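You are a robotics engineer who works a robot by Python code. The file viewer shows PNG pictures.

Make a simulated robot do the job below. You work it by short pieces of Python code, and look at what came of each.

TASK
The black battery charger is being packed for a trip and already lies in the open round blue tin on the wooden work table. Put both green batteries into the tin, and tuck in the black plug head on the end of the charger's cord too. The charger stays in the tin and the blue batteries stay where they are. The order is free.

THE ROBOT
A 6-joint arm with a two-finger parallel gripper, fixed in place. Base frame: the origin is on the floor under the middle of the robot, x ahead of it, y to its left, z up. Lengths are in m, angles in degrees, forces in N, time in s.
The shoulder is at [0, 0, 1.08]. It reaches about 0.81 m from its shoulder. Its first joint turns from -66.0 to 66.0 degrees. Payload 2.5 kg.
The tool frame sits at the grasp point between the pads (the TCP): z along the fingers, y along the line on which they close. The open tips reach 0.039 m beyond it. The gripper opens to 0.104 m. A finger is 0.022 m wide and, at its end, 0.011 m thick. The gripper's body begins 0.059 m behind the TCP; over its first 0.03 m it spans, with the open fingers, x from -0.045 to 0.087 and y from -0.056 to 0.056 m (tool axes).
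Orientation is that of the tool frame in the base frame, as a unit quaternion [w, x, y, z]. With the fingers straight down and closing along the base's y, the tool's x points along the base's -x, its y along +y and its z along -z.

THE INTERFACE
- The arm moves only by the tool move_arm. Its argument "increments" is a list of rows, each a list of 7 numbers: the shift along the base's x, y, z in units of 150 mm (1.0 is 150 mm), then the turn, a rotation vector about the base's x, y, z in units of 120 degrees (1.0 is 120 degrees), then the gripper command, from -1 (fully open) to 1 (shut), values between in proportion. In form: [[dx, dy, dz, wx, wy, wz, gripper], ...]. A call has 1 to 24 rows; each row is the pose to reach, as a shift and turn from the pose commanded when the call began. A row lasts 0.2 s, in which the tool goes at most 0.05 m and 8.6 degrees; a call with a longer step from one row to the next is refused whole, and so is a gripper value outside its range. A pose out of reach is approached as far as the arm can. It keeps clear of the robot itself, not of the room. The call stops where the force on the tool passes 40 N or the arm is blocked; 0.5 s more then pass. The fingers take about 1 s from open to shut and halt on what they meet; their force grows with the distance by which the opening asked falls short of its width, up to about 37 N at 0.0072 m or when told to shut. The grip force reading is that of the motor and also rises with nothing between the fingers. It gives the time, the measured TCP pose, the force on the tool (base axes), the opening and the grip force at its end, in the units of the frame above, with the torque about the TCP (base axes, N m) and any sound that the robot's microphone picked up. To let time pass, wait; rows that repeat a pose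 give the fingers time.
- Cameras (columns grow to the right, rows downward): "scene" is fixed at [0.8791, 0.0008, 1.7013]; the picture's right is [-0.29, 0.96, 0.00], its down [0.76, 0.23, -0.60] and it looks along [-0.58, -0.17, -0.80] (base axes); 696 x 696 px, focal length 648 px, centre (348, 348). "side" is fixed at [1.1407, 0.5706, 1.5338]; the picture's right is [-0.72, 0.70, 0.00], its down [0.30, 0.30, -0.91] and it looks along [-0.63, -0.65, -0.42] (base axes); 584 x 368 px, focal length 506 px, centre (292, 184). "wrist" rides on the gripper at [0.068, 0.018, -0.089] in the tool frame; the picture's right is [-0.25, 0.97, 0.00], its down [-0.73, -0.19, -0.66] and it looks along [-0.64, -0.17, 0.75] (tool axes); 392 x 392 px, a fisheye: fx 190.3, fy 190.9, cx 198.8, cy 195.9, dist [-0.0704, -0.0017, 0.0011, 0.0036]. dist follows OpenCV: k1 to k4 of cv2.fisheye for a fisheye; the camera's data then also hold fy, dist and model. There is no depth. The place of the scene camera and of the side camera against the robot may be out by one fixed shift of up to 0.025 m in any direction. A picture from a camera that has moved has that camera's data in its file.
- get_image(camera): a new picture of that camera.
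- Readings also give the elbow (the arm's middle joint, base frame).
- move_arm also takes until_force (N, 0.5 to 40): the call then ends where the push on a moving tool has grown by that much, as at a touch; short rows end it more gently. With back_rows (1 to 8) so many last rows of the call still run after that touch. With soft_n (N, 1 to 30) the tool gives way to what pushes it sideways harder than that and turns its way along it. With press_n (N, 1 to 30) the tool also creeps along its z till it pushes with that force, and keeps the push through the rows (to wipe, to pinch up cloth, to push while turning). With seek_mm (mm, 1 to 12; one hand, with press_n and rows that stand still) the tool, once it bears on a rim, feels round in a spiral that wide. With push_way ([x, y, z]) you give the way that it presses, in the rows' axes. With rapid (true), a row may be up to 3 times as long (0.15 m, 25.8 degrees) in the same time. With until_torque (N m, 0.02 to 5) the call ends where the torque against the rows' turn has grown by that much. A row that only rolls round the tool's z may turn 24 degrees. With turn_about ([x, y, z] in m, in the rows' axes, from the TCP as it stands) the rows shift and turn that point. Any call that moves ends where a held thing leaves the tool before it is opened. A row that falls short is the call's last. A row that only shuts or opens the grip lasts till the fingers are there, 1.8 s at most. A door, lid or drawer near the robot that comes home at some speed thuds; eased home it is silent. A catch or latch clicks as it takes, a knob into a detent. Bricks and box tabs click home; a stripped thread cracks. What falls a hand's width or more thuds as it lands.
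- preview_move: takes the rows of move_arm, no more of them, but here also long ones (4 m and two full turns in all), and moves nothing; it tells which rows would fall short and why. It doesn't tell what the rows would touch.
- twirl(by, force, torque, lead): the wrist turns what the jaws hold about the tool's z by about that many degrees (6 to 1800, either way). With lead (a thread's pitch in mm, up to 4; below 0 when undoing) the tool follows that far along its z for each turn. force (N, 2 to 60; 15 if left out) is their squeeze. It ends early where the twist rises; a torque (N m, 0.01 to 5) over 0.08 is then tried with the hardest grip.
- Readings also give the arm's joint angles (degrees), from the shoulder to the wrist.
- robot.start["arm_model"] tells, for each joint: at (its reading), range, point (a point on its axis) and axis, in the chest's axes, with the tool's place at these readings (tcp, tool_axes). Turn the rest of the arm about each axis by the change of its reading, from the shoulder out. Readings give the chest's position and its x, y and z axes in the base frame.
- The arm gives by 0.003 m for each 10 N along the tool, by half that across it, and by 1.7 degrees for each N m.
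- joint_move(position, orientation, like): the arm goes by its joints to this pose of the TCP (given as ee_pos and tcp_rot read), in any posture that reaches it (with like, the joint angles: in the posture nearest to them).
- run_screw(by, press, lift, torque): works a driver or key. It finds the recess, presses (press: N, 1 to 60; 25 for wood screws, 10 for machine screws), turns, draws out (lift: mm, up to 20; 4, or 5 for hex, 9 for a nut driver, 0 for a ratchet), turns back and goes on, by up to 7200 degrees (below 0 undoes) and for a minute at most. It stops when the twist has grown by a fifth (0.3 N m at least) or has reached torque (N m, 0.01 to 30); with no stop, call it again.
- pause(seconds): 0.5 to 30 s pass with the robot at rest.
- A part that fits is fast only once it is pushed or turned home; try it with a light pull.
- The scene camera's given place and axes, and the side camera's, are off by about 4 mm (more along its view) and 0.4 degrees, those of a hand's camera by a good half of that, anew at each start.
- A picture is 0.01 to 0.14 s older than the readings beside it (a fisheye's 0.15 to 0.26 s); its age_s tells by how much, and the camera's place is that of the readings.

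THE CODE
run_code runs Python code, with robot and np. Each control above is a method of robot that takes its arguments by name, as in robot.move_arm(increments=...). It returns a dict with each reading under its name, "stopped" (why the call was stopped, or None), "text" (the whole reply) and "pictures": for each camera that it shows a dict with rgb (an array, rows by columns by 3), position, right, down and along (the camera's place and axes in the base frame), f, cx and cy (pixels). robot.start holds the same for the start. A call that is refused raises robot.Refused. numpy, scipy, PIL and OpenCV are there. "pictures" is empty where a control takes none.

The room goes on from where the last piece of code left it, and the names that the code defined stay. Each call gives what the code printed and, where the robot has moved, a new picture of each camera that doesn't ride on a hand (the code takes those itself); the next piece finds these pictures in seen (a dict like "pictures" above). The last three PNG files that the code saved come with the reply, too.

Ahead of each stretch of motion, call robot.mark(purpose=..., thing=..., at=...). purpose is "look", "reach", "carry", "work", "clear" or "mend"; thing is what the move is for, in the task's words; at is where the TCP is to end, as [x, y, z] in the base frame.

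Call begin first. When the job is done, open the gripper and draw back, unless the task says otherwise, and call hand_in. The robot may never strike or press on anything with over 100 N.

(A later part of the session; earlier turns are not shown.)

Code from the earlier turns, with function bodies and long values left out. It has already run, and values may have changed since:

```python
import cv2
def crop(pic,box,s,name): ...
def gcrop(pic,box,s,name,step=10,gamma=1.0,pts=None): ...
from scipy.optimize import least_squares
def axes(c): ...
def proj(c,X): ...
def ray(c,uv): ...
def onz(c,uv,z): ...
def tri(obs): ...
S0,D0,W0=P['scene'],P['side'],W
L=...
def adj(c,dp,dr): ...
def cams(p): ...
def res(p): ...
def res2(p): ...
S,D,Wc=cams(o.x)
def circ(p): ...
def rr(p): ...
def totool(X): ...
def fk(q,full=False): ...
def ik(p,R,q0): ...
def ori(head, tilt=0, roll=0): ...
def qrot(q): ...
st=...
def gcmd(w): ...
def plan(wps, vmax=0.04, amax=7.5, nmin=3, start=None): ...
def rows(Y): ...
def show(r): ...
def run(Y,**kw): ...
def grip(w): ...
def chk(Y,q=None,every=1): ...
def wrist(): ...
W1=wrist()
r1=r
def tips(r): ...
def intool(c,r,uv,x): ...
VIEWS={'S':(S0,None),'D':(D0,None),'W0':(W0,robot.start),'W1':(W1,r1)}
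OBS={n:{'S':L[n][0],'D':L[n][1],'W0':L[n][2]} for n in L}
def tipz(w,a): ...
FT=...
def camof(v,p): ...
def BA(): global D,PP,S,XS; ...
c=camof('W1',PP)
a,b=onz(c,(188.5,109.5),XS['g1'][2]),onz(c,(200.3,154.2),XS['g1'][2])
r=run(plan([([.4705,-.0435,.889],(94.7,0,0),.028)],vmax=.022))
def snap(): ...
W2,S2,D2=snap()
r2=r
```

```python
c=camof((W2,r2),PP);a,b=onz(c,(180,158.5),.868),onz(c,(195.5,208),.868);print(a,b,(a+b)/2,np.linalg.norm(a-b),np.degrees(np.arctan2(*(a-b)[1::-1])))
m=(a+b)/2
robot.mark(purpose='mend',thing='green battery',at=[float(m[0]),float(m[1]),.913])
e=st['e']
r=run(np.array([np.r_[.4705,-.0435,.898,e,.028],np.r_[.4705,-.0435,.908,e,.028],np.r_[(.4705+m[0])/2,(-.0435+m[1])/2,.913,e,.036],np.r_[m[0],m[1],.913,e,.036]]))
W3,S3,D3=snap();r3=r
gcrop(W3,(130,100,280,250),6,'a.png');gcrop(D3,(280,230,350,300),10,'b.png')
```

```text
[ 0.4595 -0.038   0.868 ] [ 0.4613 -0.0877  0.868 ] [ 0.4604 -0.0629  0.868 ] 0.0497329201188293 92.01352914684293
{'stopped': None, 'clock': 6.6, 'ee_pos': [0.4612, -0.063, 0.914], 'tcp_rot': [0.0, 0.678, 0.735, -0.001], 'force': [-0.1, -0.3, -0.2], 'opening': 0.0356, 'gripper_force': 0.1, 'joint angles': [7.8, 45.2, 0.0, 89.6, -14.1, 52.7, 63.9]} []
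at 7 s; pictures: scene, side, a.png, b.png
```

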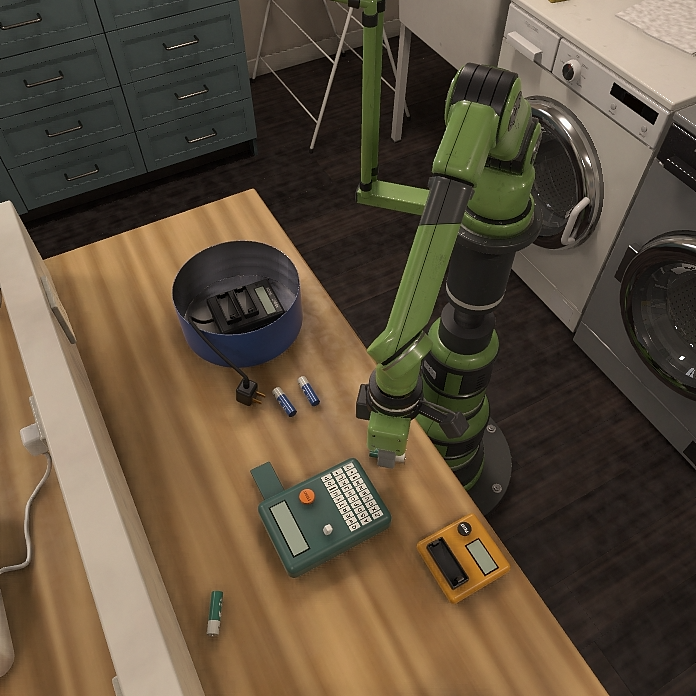

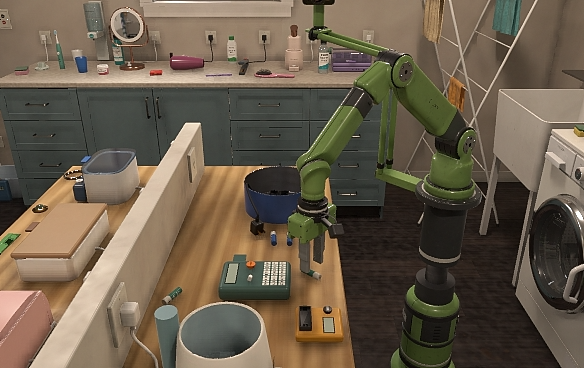

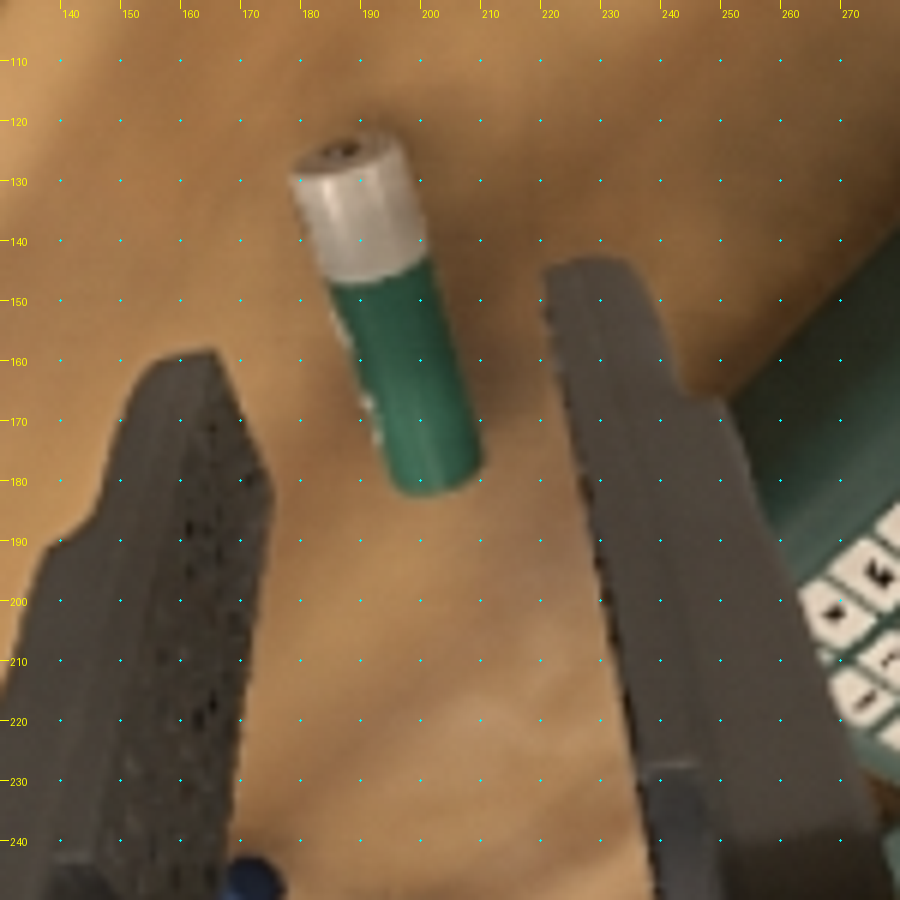

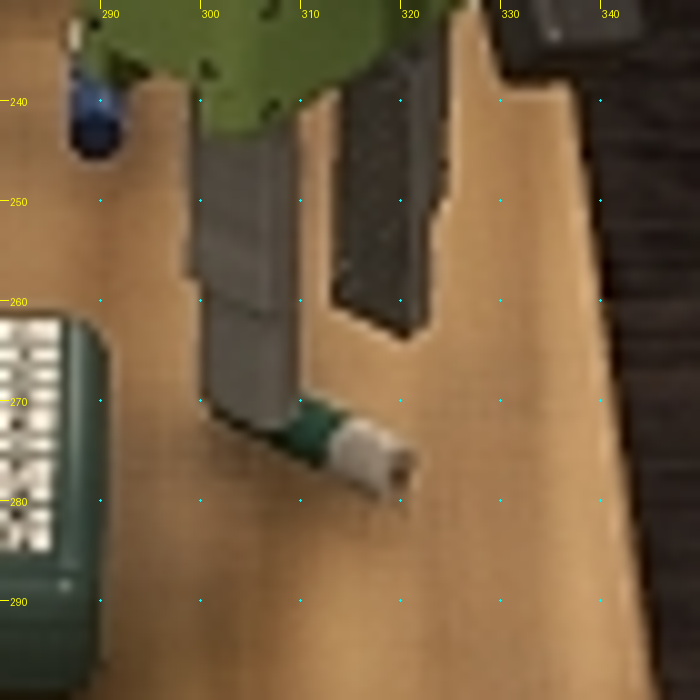

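```python
c=camof((W3,r3),PP);a,b=onz(c,(187.3,125.7),.868),onz(c,(202.3,178),.868);m=(a+b)/2;print(a,b,m,np.linalg.norm(a-b),np.degrees(np.arctan2(*(a-b)[1::-1])))
robot.mark(purpose='reach',thing='green battery',at=[float(m[0]),float(m[1]),.889])
r=run(np.array([np.r_[m[0]-.0006,m[1],.889,93.5,0,0,.036]]),until_force=3)
W4,S4,D4=snap();r4=r
gcrop(W4,(130,100,280,250),6,'a.png');gcrop(D4,(280,230,350,300),10,'b.png')
```

```text
[ 0.4571 -0.0404  0.868 ] [ 0.4601 -0.089   0.868 ] [ 0.4586 -0.0647  0.868 ] 0.04863816507363126 93.43646971628294
{'stopped': None, 'clock': 8.0, 'ee_pos': [0.4584, -0.0645, 0.8908], 'tcp_rot': [0.002, 0.685, 0.729, 0.0], 'force': [-0.3, 0.3, -0.3], 'opening': 0.0356, 'gripper_force': 0.1, 'joint angles': [8.0, 47.7, 0.0, 90.5, -13.0, 48.6, 65.9]} []
at 8 s; pictures: scene, side, a.png, b.png
```

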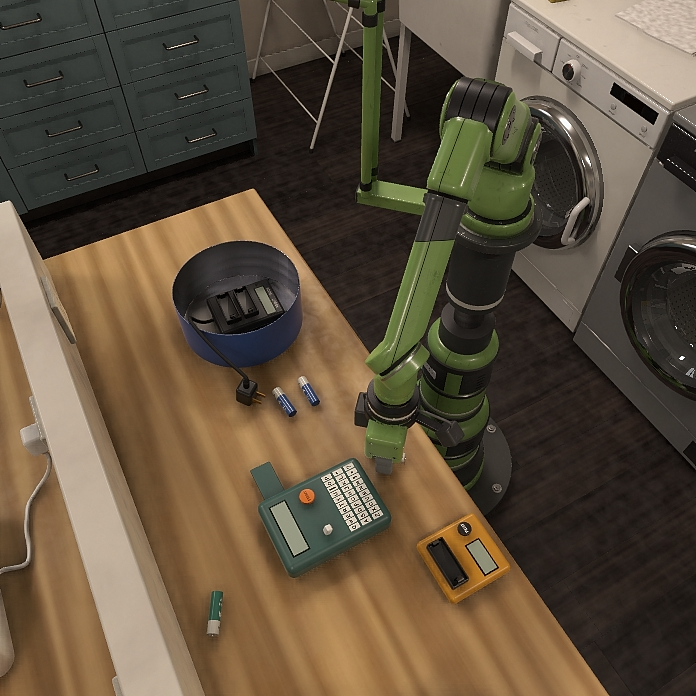

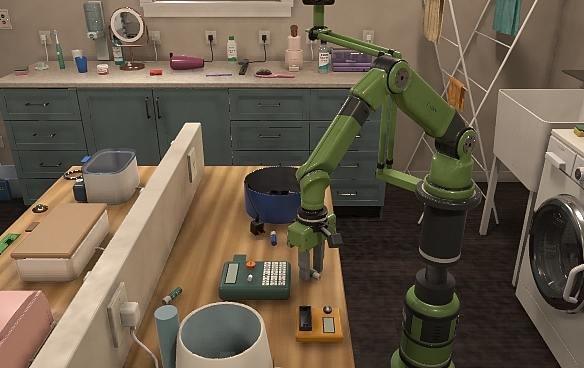

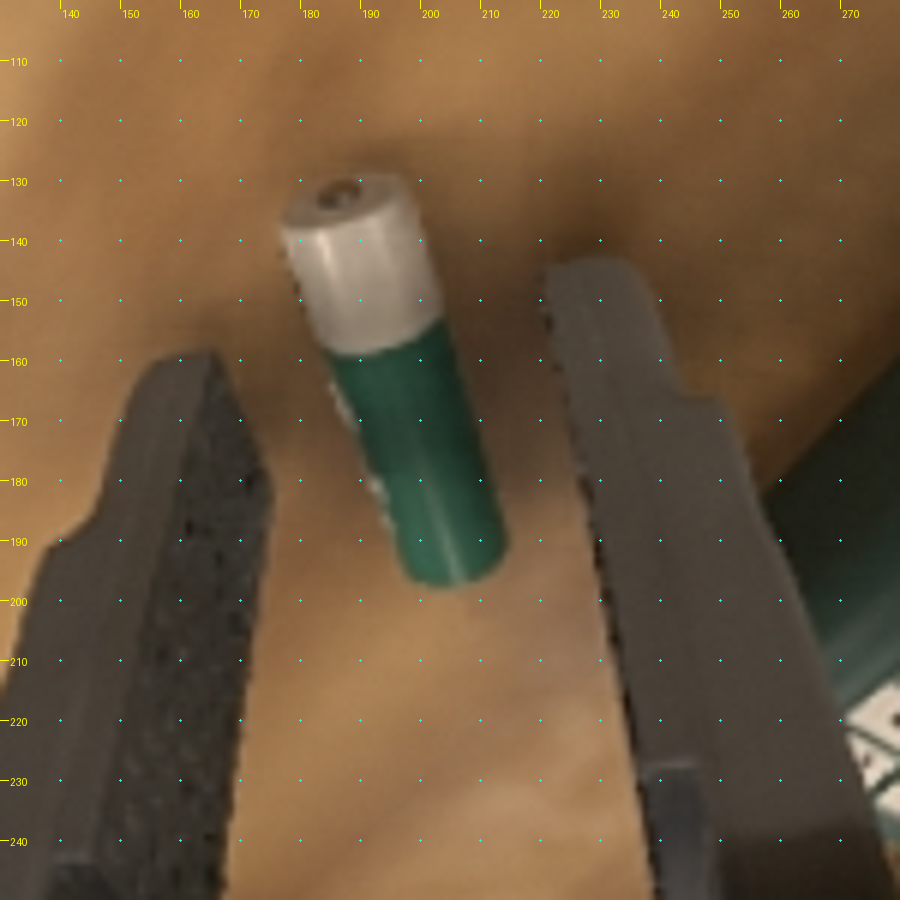

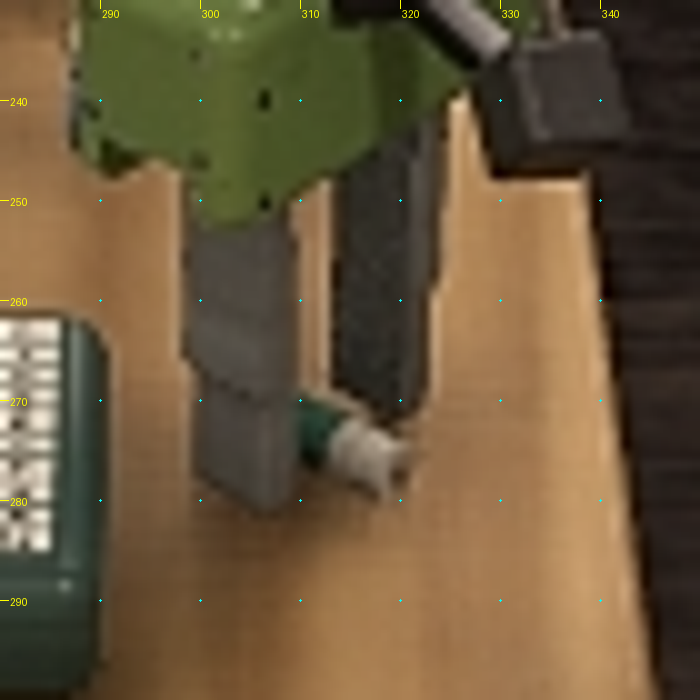

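```python
p=st['p'].copy();e=st['e']
robot.mark(purpose='reach',thing='green battery',at=[float(p[0]),float(p[1]),.885])
r=run(np.array([np.r_[p[0],p[1],z,e,w] for z,w in[(.888,.024),(.8865,.012),(.8855,.004),(.885,.004)]]))
W5,S5,D5=snap();r5=r
gcrop(W5,(130,100,280,250),6,'a.png');gcrop(D5,(280,230,350,300),10,'b.png')
Wc=camof('W0',PP)
f=least_squares(rr,[.284,-.355,.946,.097],diff_step=1e-3);tin=f.x;print(tin)
print([onz(S,u,.885) for u in [(207,299),(267,278.5),(284,311),(222,334)]])
```

```text
{'stopped': None, 'clock': 9.0, 'ee_pos': [0.4555, -0.0635, 0.8874], 'tcp_rot': [0.002, 0.685, 0.729, 0.0], 'force': [-0.1, 0.4, 3.1], 'opening': 0.015, 'gripper_force': 36.8, 'joint angles': [7.9, 47.9, 0.0, 90.9, -12.8, 47.8, 66.1]} []
[ 0.2845 -0.3532  0.9446  0.0971]
[array([ 0.2785, -0.4155,  0.885 ]), array([ 0.2077, -0.3379,  0.885 ]), array([ 0.2666, -0.2863,  0.885 ]), array([ 0.3387, -0.3632,  0.885 ])]
at 9 s; pictures: scene, side, a.png, b.png
```

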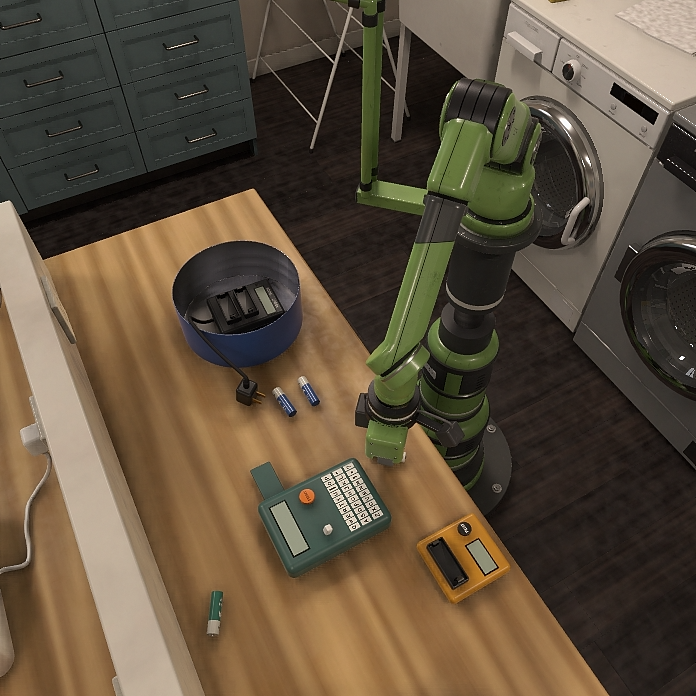

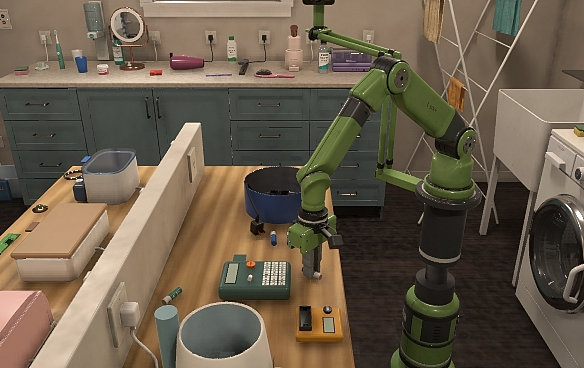

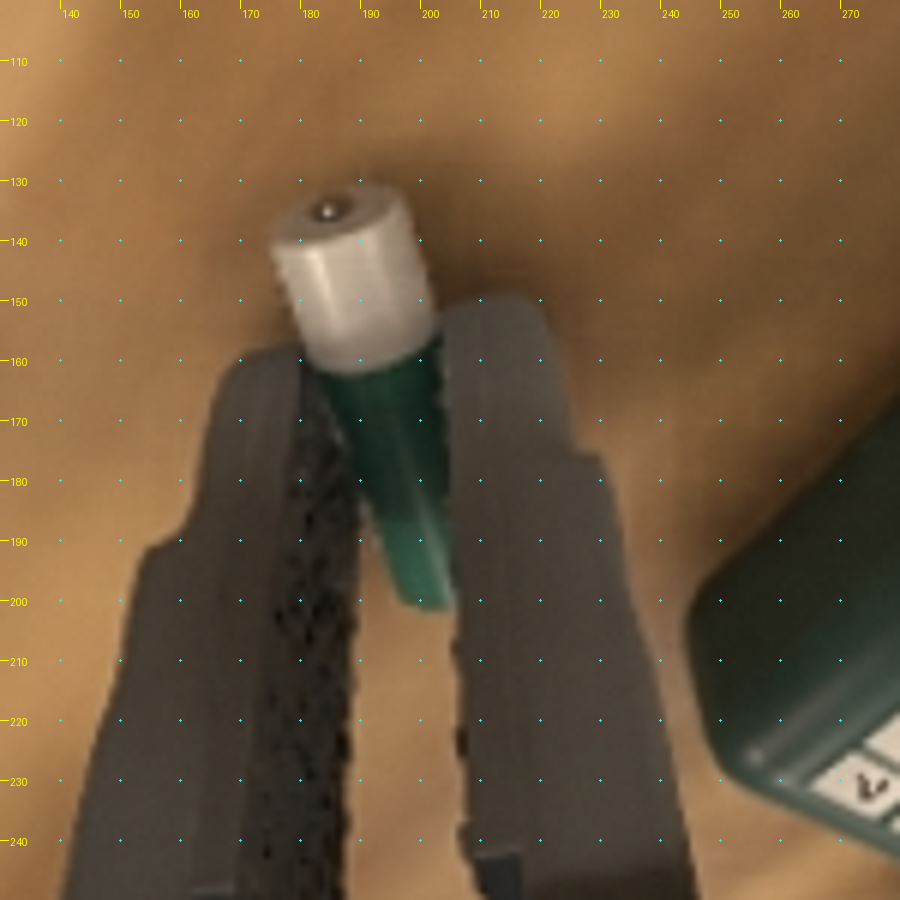

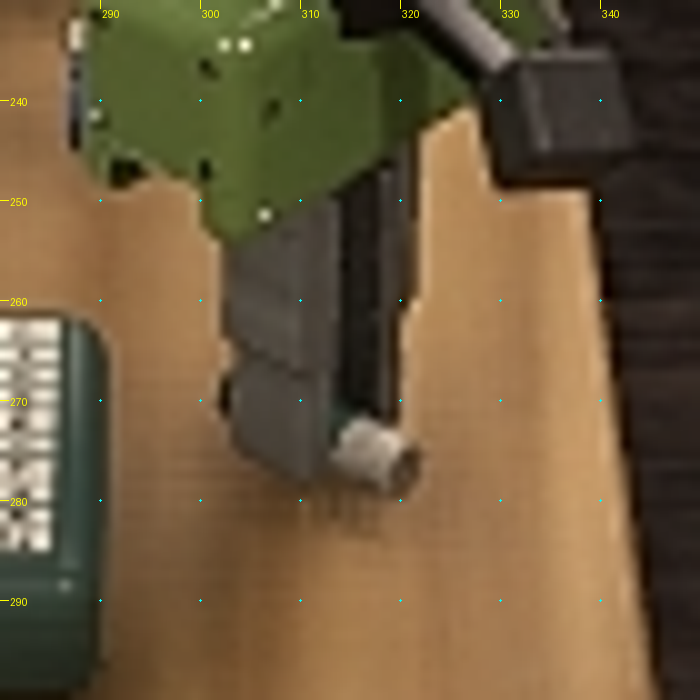

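```python
U=np.array([np.cos(np.radians(-47.3)),np.sin(np.radians(-47.3)),0]);V=np.array([-U[1],U[0],0])
def uv(u,v,z): return np.r_[tin[:2],z]+u*U+v*V
def touv(X): d=np.asarray(X)-np.r_[tin[:2],0];return np.array([d@U,d@V,d[2]])
h=uv(.018,.06,.992)
robot.mark(purpose='carry',thing='green battery',at=[float(h[0]),float(h[1]),.893])
Y=plan([([.456,-.069,.925],(95,0,0),.004),([.42,-.16,1.0],(110,0,0),.004),([.36,-.29,1.008],(130,0,0),.004),(h,(132.7,0,0),.004)])
print(len(Y),robot.preview_move(increments=rows(Y))['text'])
r=run(Y)
W6,S6,D6=snap();r6=r;c=camof((W6,r6),PP)
gcrop(W6,(60,40,392,300),4,'a.png',step=20,gamma=.6,pts=proj(c,np.r_[circ(tin)[::30],circ([*tin[:2],.863,tin[3]])[::30],[onz(S,u,.885) for u in [(207,299),(267,278.5),(284,311),(222,334)]]]))
gcrop(D6,(235,130,325,255),8,'b.png',gamma=.7)
```

```text
12 every row is in reach
{'stopped': None, 'clock': 11.9, 'ee_pos': [0.3407, -0.3244, 0.9925], 'tcp_rot': [0.0, 0.403, 0.915, -0.001], 'force': [0.0, -0.2, -1.3], 'opening': 0.015, 'gripper_force': 36.9, 'joint angles': [43.5, 38.7, 0.0, 83.4, -18.8, 67.9, -14.6]} []
at 12 s; pictures: scene, side, a.png, b.png
```

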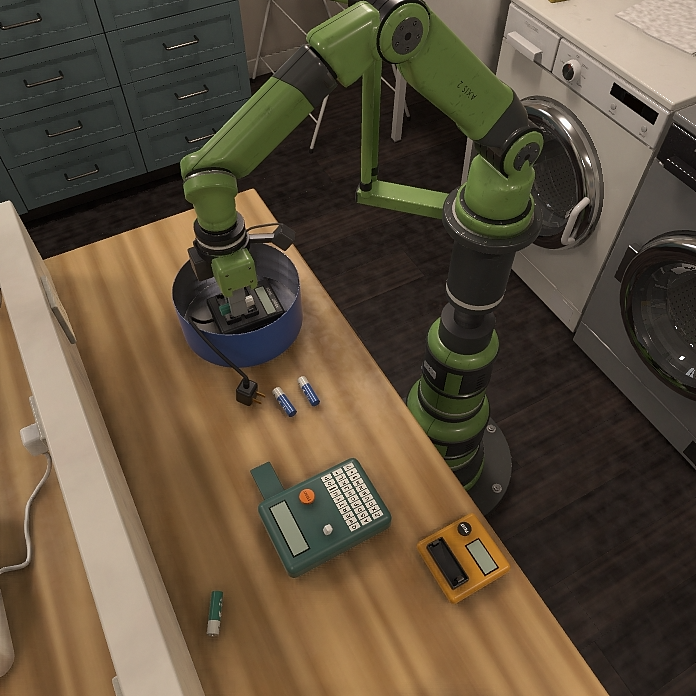

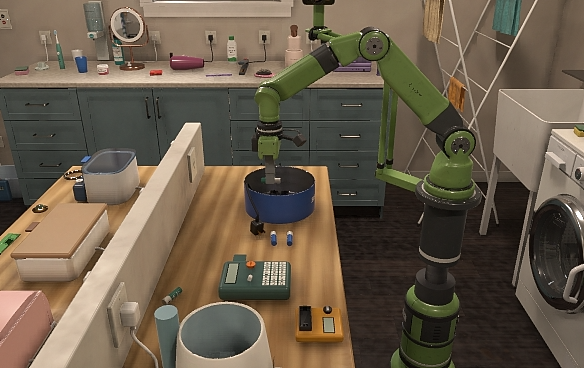

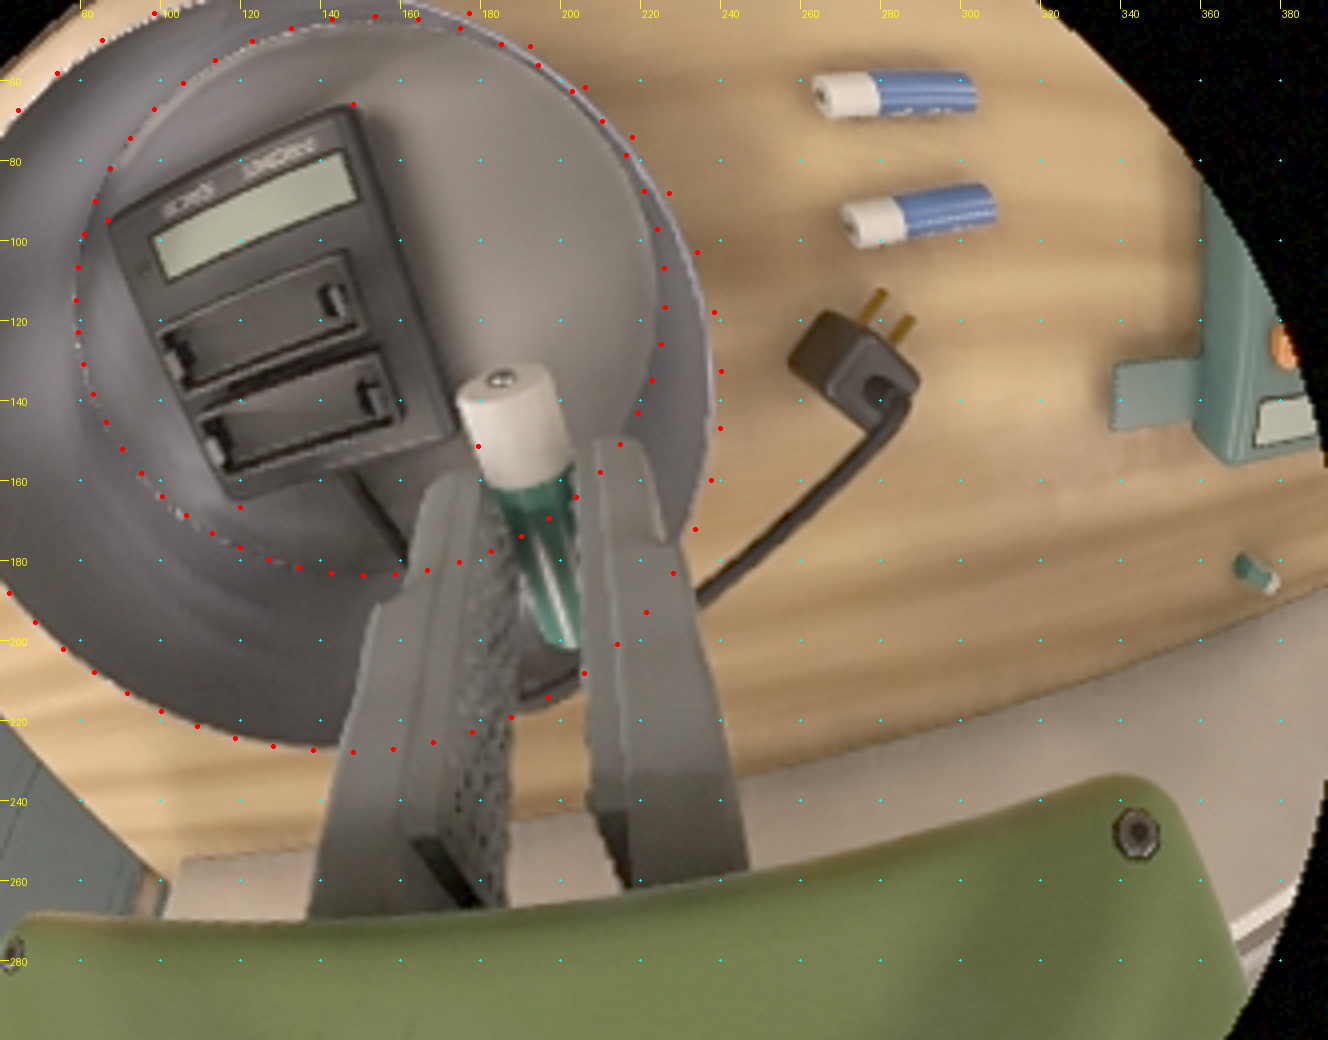

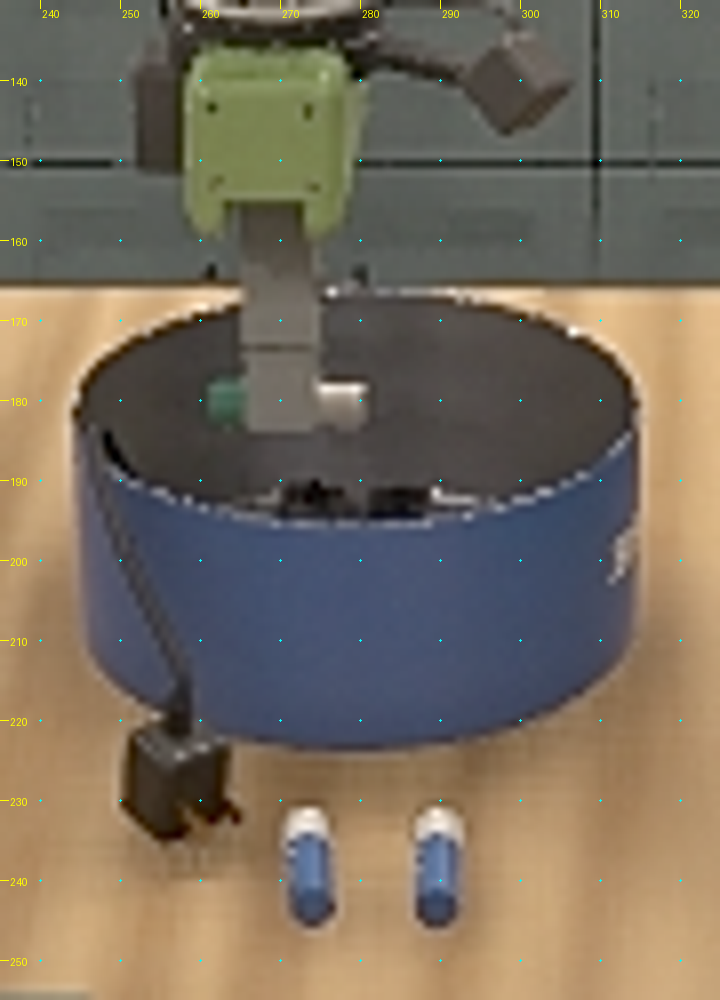

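```python
for a,b in[((207,299),(118,165)),((267,278.5),(86.5,95.5)),((284,311),(148,65.5)),((222,334),(174.5,150))]:
    X,e=tri([(S,a),(c,b)]);print(touv(X),e,touv(onz(c,b,.885)))
print('lcd',[touv(tri([(S,a),(c,b)])[0]) for a,b in[((254.7,288),(102,110)),((262.7,286),(97.8,99.5)),((275.7,311),(145.3,77.8)),((267.3,314.3),(149.3,90))]])
print('rim',[(touv(onz(c,b,.9446)),np.hypot(*touv(onz(c,b,.9446))[:2]).round(4)) for b in[(200,58.5),(224,86),(235.5,117),(237.5,140),(235,160)]])
print('floor',[(touv(onz(c,b,.863)),np.hypot(*touv(onz(c,b,.863))[:2]).round(4)) for b in[(160,45.5),(224,110),(221,133)]])
print('tcp',touv(r6['ee_pos']),touv(st['p']))
for b in[(221,152),(230,176),(246,250),(166,165),(154.5,191.5),(140,250)]: print(intool(c,r6,b,.011))
```

```text
[ 0.0409 -0.0526  0.8786] [array([0., 0.]), array([-0.,  0.])] [ 0.038  -0.0483  0.885 ]
[-0.0637 -0.0486  0.8825] [array([-0.2, -0.1]), array([ 0.1, -0.3])] [-0.0632 -0.0472  0.885 ]
[-0.0619  0.0317  0.8843] [array([ 0.3, -0. ]), array([-0. ,  0.4])] [-0.0622  0.032   0.885 ]
[0.0435 0.0266 0.8778] [array([-0.3, -0.2]), array([ 0.2, -0.4])] [0.0407 0.0281 0.885 ]
lcd [array([-0.0366, -0.0341,  0.8863]), array([-0.0511, -0.0366,  0.8817]), array([-0.0499,  0.0246,  0.8829]), array([-0.0351,  0.024 ,  0.8818])]
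rim [(array([-0.0512,  0.0813,  0.9446]), np.float64(0.0961)), (array([-0.0272,  0.0919,  0.9446]), np.float64(0.0958)), (array([-0.0022,  0.095 ,  0.9446]), np.float64(0.095)), (array([0.0168, 0.0932, 0.9446]), np.float64(0.0947)), (array([0.0342, 0.0884, 0.9446]), np.float64(0.0947))]
floor [(array([-0.0837,  0.0463,  0.863 ]), np.float64(0.0956)), (array([0.0143, 0.0933, 0.863 ]), np.float64(0.0944)), (array([0.0427, 0.0836, 0.863 ]), np.float64(0.0939))]
tcp [0.0169 0.0608 0.9925] [0.018 0.06  0.992]
[0.011  0.0179 0.0141]
[ 0.011   0.0196 -0.011 ]
[ 0.011   0.0199 -0.0519]
[ 0.011  -0.0161  0.0137]
[ 0.011  -0.019  -0.0106]
[ 0.011  -0.0194 -0.0459]
at 12 s; pictures: none, as the robot has not moved
```

```python
t1=uv(.021,.058,.8885)
robot.mark(purpose='carry',thing='green battery',at=[float(x) for x in t1])
r=run(np.array([np.r_[uv(.021,.058,z),st['e'],.004] for z in(.965,.93,.90,.8885)]),until_force=3)
print(touv(r['ee_pos']))
W7,S7,D7=snap();r7=r
gcrop(W7,(60,40,392,300),3,'a.png',step=20,gamma=.6);gcrop(D7,(235,130,325,255),8,'b.png',gamma=.7)
```

```text
clock: 16.9
ee_pos: [0.3412, -0.3289, 0.8925]
tcp_rot: [0.0, 0.403, 0.915, -0.001]
force: [0.9, 0.5, 0.4]
moment: [0.02, -0.02, -0.03]
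opening: 0.015
gripper_force: 37.5
joint angles: [43.8, 49.0, 0.0, 87.1, -13.7, 51.0, -9.7]
elbow: [0.192, -0.1833, 1.277]
joints allow a turn about the tool's z of: [180.0, -160.0]
chest position: [0.0008, -0.0009, 1.0797]
chest axes: [[1.0, 0.0, 0.0], [0.0, 1.0, 0.0], [0.0, 0.0, 1.0]]
stopped in row 4: the force on the tool changed by as much as was asked; the commanded pose now lies on the row's line, as far along as the tool got
{'stopped': "stopped in row 4: the force on the tool changed by as much as was asked; the commanded pose now lies on the row's line, as far along as the tool got", 'clock': 16.9, 'ee_pos': [0.3412, -0.3289, 0.8925], 'tcp_rot': [0.0, 0.403, 0.915, -0.001], 'force': [0.9, 0.5, 0.4], 'opening': 0.015, 'gripper_force': 37.5, 'joint angles': [43.8, 49.0, 0.0, 87.1, -13.7, 51.0, -9.7]} []
[0.0206 0.0581 0.8925]
at 17 s; pictures: scene, side, a.png, b.png
```

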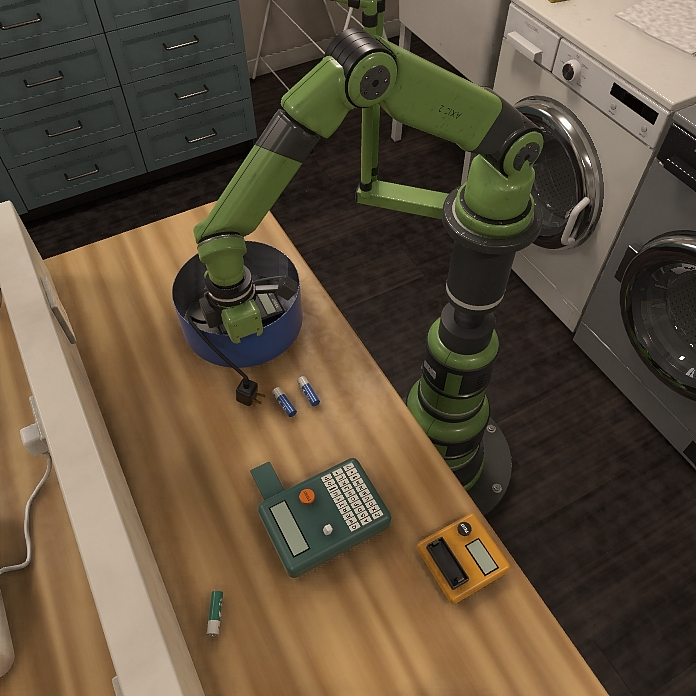

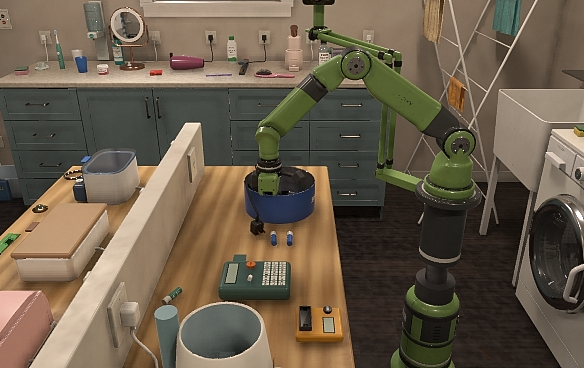

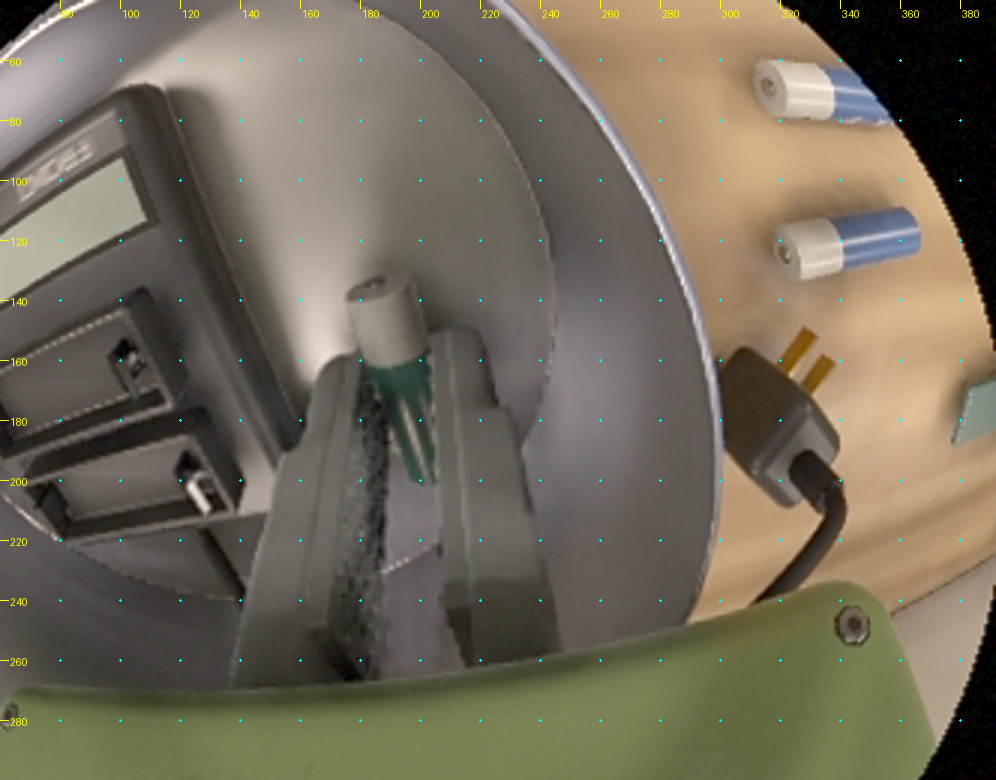

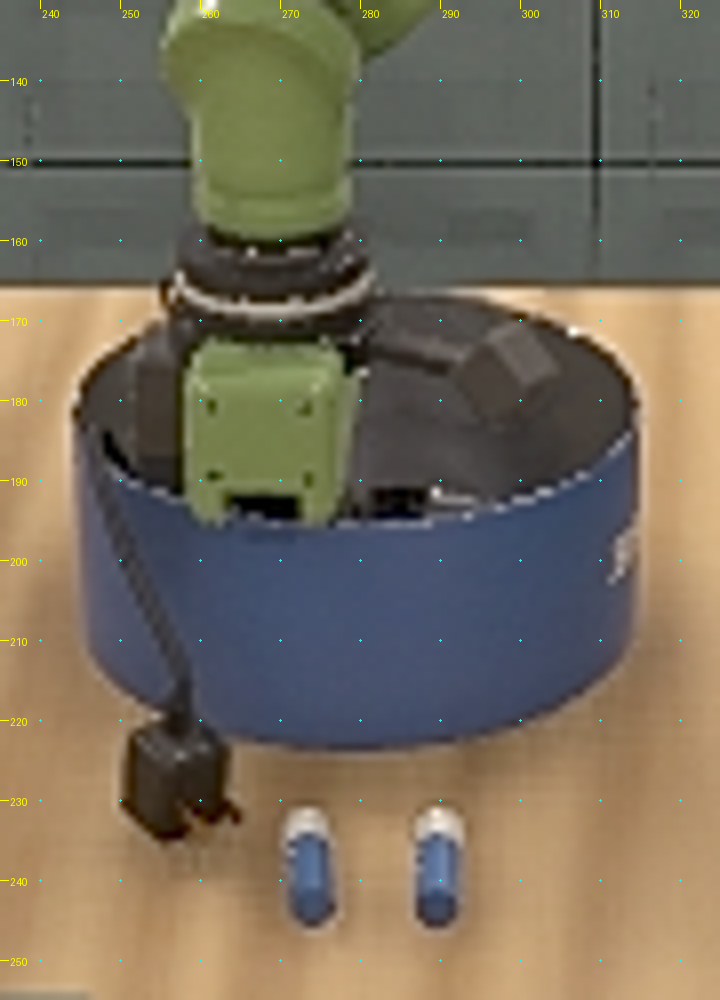

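```python
ZT=.8607
a,b=onz(S,(217.3,592.5),.868),onz(S,(212.7,633.8),.868);g2=(a+b)/2;ax=(b-a)/np.linalg.norm(b-a);print(g2,np.degrees(np.arctan2(ax[1],ax[0])))
print('wall',[(lambda X:X[0]-X[1])(onz(S,u,ZT)) for u in [(121,480),(204.5,695)]],[(lambda X:X[0]-X[1])(onz(S,u,1.027)) for u in [(100,460),(182,695)]])
def boxpts(x,y,z,n=5): return np.array(np.meshgrid(np.linspace(*x,n),np.linspace(*y,n),np.linspace(*z,n))).reshape(3,-1).T
def hand(w):
    tz=tipz(w,.16)
    return {'f':np.r_[boxpts((-.011,.011),(w/2,w/2+.0125),(-.059,tz)),boxpts((-.011,.011),(-w/2-.0125,-w/2),(-.059,tz))],
     'b':np.r_[boxpts((-.023,.023),(-.056,.056),(-.11,-.059),9),boxpts((-.046,-.02),(-.016,.016),(-.105,-.066)),boxpts((.055,.09),(0,.04),(-.115,-.075)),boxpts((-.035,.035),(-.035,.035),(-.21,-.11))]}
LM=np.array([onz(S,u,.894)[:2] for u in [(257,504),(355,455),(393,515),(291,573)]],np.float32)
def clear(y):
    R=ori(*y[3:6]);out={}
    for k,Pp in hand(max(y[6],.015)).items():
        X=R.apply(Pp)+y[:3]
        wall=np.maximum((.998-X[:,0]+X[:,1])/2**.5,X[:,2]-1.028).min()
        d=np.array([-cv2.pointPolygonTest(LM*1000,(float(x[0]*1000),float(x[1]*1000)),True)/1000 for x in X])
        lm=np.maximum(d,X[:,2]-.897).min()
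        rr_=np.hypot(X[:,0]-tin[0],X[:,1]-tin[1]);tn=np.hypot(rr_-.0955,np.maximum(0,X[:,2]-.945)).min()
        out[k]=np.round(1000*np.array([wall,lm,X[:,2].min()-ZT,tn]))
    return out
def gpose(e,back=.008,w=.032,h=.001,ctr=None):
    R=ori(*e);gp=(g2 if ctr is None else ctr)-back*ax
    p=gp-R.apply([-.011,0,.0245])
    low=min(R.apply([-.011,s*(w/2+.007),tipz(w,.16)])[2] for s in(-1,1))
    p[2]=ZT+h-low;return p
for e in[(16.5,55,0),(16.5,52,-3),(12,52,0),(12,50,-3),(10,50,0),(10,48,-3),(8,48,0)]:
    p=gpose(e);y=np.r_[p,e,.032];qq,er=ik(p,ori(*e),[20,60,0,30,20,60,100])
    print(e,p,np.round(qq),round(er,1),clear(y),robot.preview_move(increments=rows(np.array([np.r_[st['p'][:2],1.02,st['e'],.03],np.r_[.55,-.24,1.02,50,25,0,.03],y])))['text'])
```

```text
[ 0.7243 -0.2097  0.868 ] 16.946976109283842
wall [np.float64(1.004479918061506), np.float64(0.9957540221127668)] [np.float64(0.9987480166668163), np.float64(0.9978178314606319)]
(16.5, 55, 0) [ 0.7035 -0.216   0.8865] [26. 92.  0. 11. 39. 51. 96.] 1.5 {'f': array([ 17.,  37.,   1., 291.]), 'b': array([ 23.,   8.,  26., 157.])} every row is in reach
(16.5, 52, -3) [ 0.7043 -0.2144  0.8885] [25. 91.  0. 11. 33. 51. 99.] 0.9 {'f': array([ 17.,  36.,   1., 293.]), 'b': array([ 25.,   9.,  31., 166.])} every row is in reach
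(12, 52, 0) [ 0.7044 -0.2147  0.8873] [ 25.  87.   0.  21.  38.  44. 101.] 0.0 {'f': array([ 16.,  35.,   1., 291.]), 'b': array([ 24.,   8.,  31., 163.])} every row is in reach
(12, 50, -3) [ 0.705  -0.2133  0.889 ] [ 24.  85.   0.  23.  35.  42. 103.] 0.0 {'f': array([ 17.,  34.,   1., 293.]), 'b': array([ 28.,   9.,  35., 171.])} every row is in reach
(10, 50, 0) [ 0.7052 -0.2141  0.8878] [ 24.  87.   0.  20.  33.  44. 108.] 0.0 {'f': array([ 16.,  35.,   1., 292.]), 'b': array([ 23.,  11.,  34., 169.])} every row is in reach
(10, 48, -3) [ 0.7058 -0.2127  0.8894] [ 23.  85.   0.  21.  28.  42. 111.] 0.0 {'f': array([ 17.,  33.,   1., 294.]), 'b': array([ 26.,  12.,  38., 177.])} every row is in reach
(8, 48, 0) [ 0.7059 -0.2136  0.8883] [ 23.  87.   0.  17.  26.  45. 115.] 0.0 {'f': array([ 16.,  35.,   1., 293.]), 'b': array([ 21.,  14.,  38., 175.])} every row is in reach
at 17 s; pictures: scene, side
```

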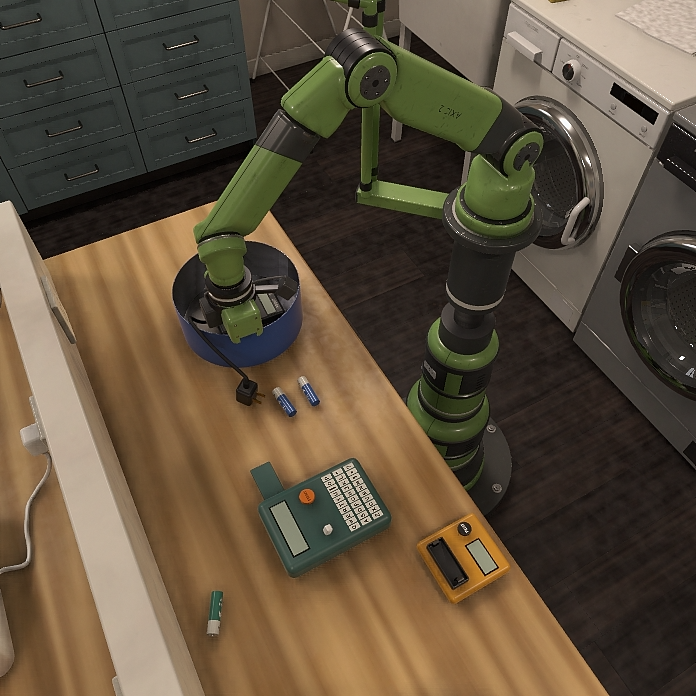

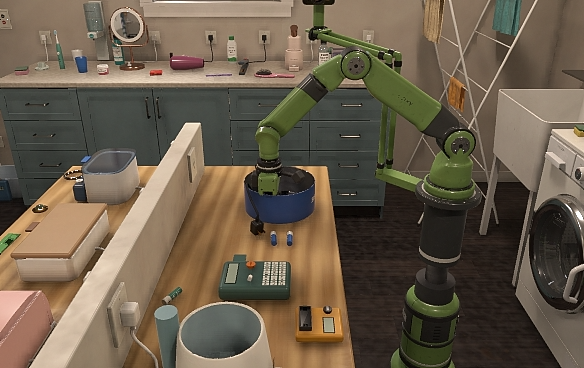

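```python
p=st['p'].copy();e=st['e'].copy()
robot.mark(purpose='clear',thing='green battery',at=[float(p[0]),float(p[1]),.985])
r=grip(.022)
r=run(plan([([p[0],p[1],.985],e,.022)],vmax=.035))
W8,S8,D8=snap();r8=r
gcrop(W8,(60,40,392,300),3,'a.png',step=20,gamma=.6)
e2=(10,50,0);pg=gpose(e2,back=.010,w=.034);pre=pg+np.array([-.014,-.001,.028])
Y=plan([([.40,-.295,1.01],(100,8,0),.026),([.60,-.228,.985],(28,42,0),.034),(pre,e2,.034)])
chk(Y);
for y in Y:print(clear(y))
print(robot.preview_move(increments=rows(Y))['text'])
```

```text
{'stopped': None, 'clock': 17.7, 'ee_pos': [0.341, -0.3283, 0.8896], 'tcp_rot': [0.002, 0.4, 0.916, 0.001], 'force': [-1.0, 0.0, -0.7], 'opening': 0.0224, 'gripper_force': 0.0, 'joint angles': [44.0, 49.0, 0.0, 87.5, -13.2, 50.5, -10.2]} []
{'stopped': None, 'clock': 19.2, 'ee_pos': [0.3409, -0.3285, 0.9836], 'tcp_rot': [0.001, 0.399, 0.917, 0.0], 'force': [0.1, -0.3, -0.1], 'opening': 0.0224, 'gripper_force': 0.0, 'joint angles': [44.0, 39.5, 0.0, 83.7, -18.1, 66.4, -15.0]} []
[  0.344  -0.327   0.987 130.715   0.368   0.      0.022] [ 44.  40.   0.  83. -19.  68. -13.] 0.0
[  0.352  -0.322   0.992 125.905   1.319   0.      0.023] [ 43.  40.   0.  80. -20.  71.  -8.] 0.0
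[  0.364  -0.314   1.    118.864   2.87    0.      0.024] [ 41.  41.   0.  77. -20.  76.  -2.] 0.0
[  0.376  -0.307   1.005 111.865   4.602   0.      0.025] [ 40.  43.   0.  73. -21.  81.   4.] 0.0
[  0.39   -0.3     1.009 104.914   6.52    0.      0.025] [ 39.  44.   0.  69. -21.  86.  10.] 0.0
[ 0.404 -0.293  1.01  98.021  8.635  0.     0.026] [ 38.  47.   0.  64. -20.  90.  15.] 0.0
[ 0.419 -0.286  1.01  91.232 11.06   0.     0.027] [ 38.  49.   0.  60. -19.  93.  21.] 0.0
[ 0.434 -0.28   1.009 84.554 13.777  0.     0.028] [ 37.  51.   0.  56. -17.  96.  26.] 0.0
[ 0.45  -0.273  1.008 77.973 16.724  0.     0.029] [ 37.  53.   0.  53. -15.  98.  32.] 0.0
[ 0.466 -0.267  1.007 71.474 19.846  0.     0.03 ] [ 37.  55.   0.  50. -11.  98.  38.] 0.0
[ 0.482 -0.261  1.005 65.036 23.093  0.     0.031] [37. 56.  0. 48. -7. 97. 44.] 0.0
[ 0.5   -0.254  1.003 58.639 26.42   0.     0.032] [36. 57.  0. 48. -1. 94. 50.] 0.0
[ 0.518 -0.249  1.    52.262 29.784  0.     0.032] [36. 58.  0. 48.  5. 89. 57.] 0.0
[ 0.538 -0.243  0.997 45.881 33.142  0.     0.033] [35. 58.  0. 50. 11. 83. 63.] 0.0
[ 0.559 -0.237  0.993 39.473 36.448  0.     0.034] [34. 59.  0. 51. 18. 76. 69.] 0.0
[ 0.581 -0.232  0.989 33.012 39.65   0.     0.034] [33. 59.  0. 52. 25. 68. 75.] 0.0
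[ 0.606 -0.227  0.983 26.475 42.692  0.     0.034] [31. 60.  0. 53. 31. 60. 81.] 0.0
[ 0.636 -0.222  0.964 20.045 45.574  0.     0.034] [29. 64.  0. 51. 38. 51. 86.] 0.0
[ 0.664 -0.219  0.938 14.593 47.985  0.     0.034] [27. 69.  0. 46. 42. 44. 91.] 0.0
[ 0.682 -0.216  0.922 11.268 49.445  0.     0.034] [25. 74.  0. 41. 43. 40. 96.] 0.0
[ 0.689 -0.216  0.916 10.    50.     0.     0.034] [25. 76.  0. 39. 43. 38. 98.] 0.0
{'f': array([218., 234., 100.,  17.]), 'b': array([183., 201., 185., 101.])}
{'f': array([213., 224., 105.,  21.]), 'b': array([179., 191., 190., 106.])}
{'f': array([206., 209., 112.,  28.]), 'b': array([173., 177., 197., 112.])}
{'f': array([198., 194., 118.,  34.]), 'b': array([163., 168., 202., 117.])}
{'f': array([190., 179., 121.,  37.]), 'b': array([155., 169., 204., 120.])}
{'f': array([181., 163., 121.,  39.]), 'b': array([145., 168., 204., 120.])}
{'f': array([173., 148., 121.,  46.]), 'b': array([136., 166., 202., 118.])}
{'f': array([165., 132., 120.,  59.]), 'b': array([127., 164., 200., 116.])}
{'f': array([157., 117., 118.,  74.]), 'b': array([118., 161., 197., 115.])}
{'f': array([150., 101., 117.,  92.]), 'b': array([111., 157., 192., 115.])}
{'f': array([143.,  87., 115., 111.]), 'b': array([106., 153., 187., 118.])}
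{'f': array([136.,  81., 112., 130.]), 'b': array([101., 148., 181., 123.])}
{'f': array([130.,  74., 110., 147.]), 'b': array([ 98., 143., 174., 127.])}
{'f': array([124.,  71., 107., 162.]), 'b': array([ 96., 133., 166., 134.])}
{'f': array([111.,  67., 104., 177.]), 'b': array([ 89., 122., 158., 145.])}
{'f': array([ 96.,  63., 100., 193.]), 'b': array([ 80., 113., 150., 155.])}
{'f': array([ 80.,  58.,  95., 214.]), 'b': array([ 71., 103., 140., 167.])}
{'f': array([ 61.,  40.,  76., 235.]), 'b': array([ 59.,  80., 117., 174.])}
{'f': array([ 42.,  35.,  51., 256.]), 'b': array([ 45.,  51.,  88., 166.])}
{'f': array([ 30.,  39.,  35., 270.]), 'b': array([ 36.,  33.,  69., 165.])}
{'f': array([ 25.,  35.,  29., 276.]), 'b': array([ 33.,  26.,  62., 166.])}
every row is in reach
at 19 s; pictures: scene, side, a.png
```

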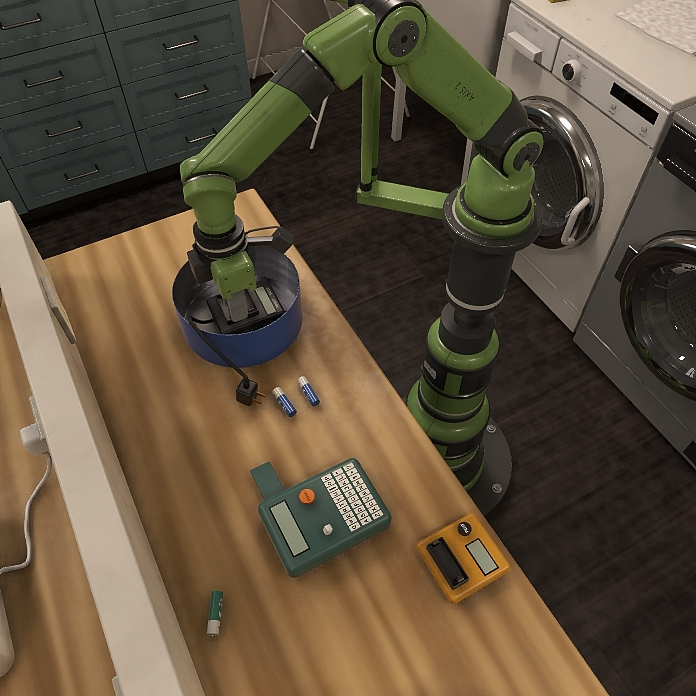

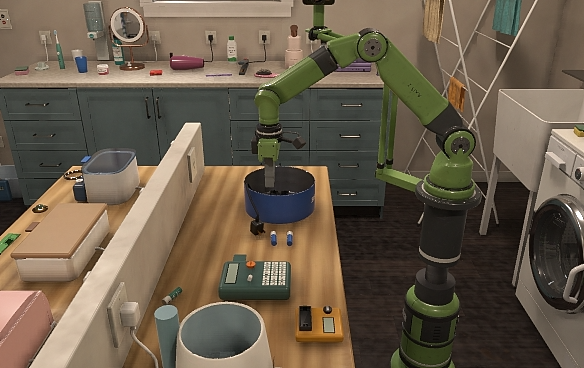

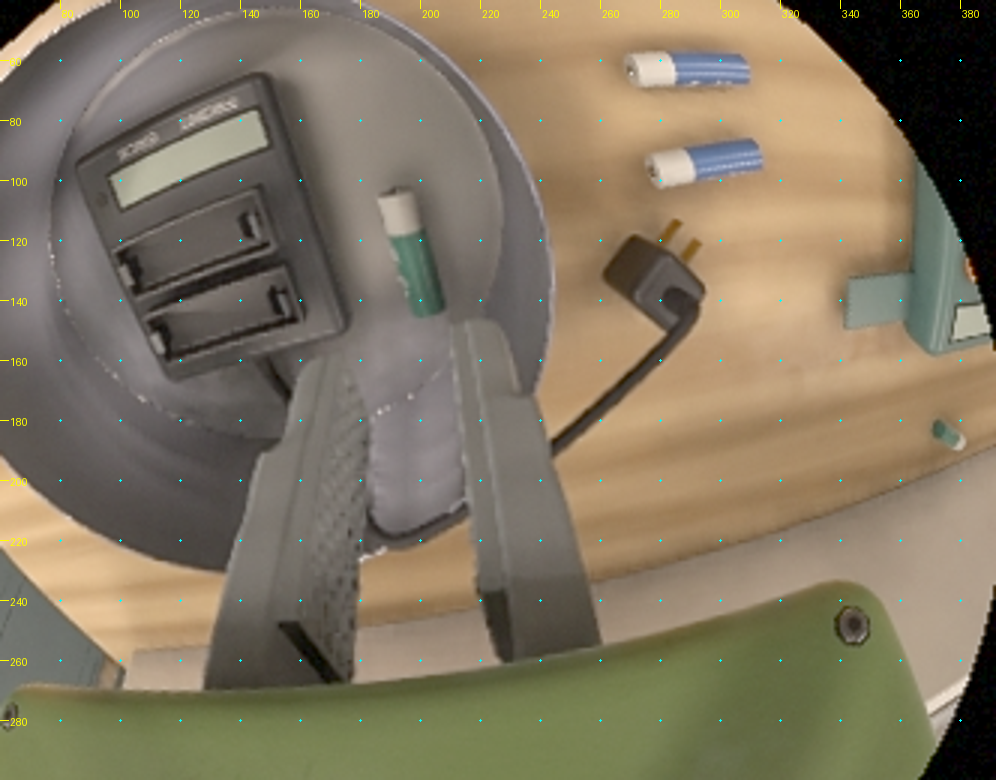

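```python
robot.mark(purpose='reach',thing='second green battery',at=[float(x) for x in pg])
r=run(Y)
W9,S9,D9=snap();r9=r;c=camof((W9,r9),PP)
gcrop(W9,(100,100,320,280),5,'a.png',gamma=.8,pts=proj(c,np.array([g2-.025*ax,g2+.025*ax])));gcrop(D9,(140,200,300,320),6,'b.png');gcrop(S9,(140,460,320,660),5,'c.png')
```

```text
{'stopped': None, 'clock': 23.8, 'ee_pos': [0.6881, -0.215, 0.9146], 'tcp_rot': [-0.037, 0.904, 0.081, 0.418], 'force': [-0.1, -0.1, 0.2], 'opening': 0.0324, 'gripper_force': 0.1, 'joint angles': [24.5, 75.6, 0.0, 38.7, 42.8, 38.4, 98.2]} []
at 24 s; pictures: scene, side, a.png, b.png, c.png
```

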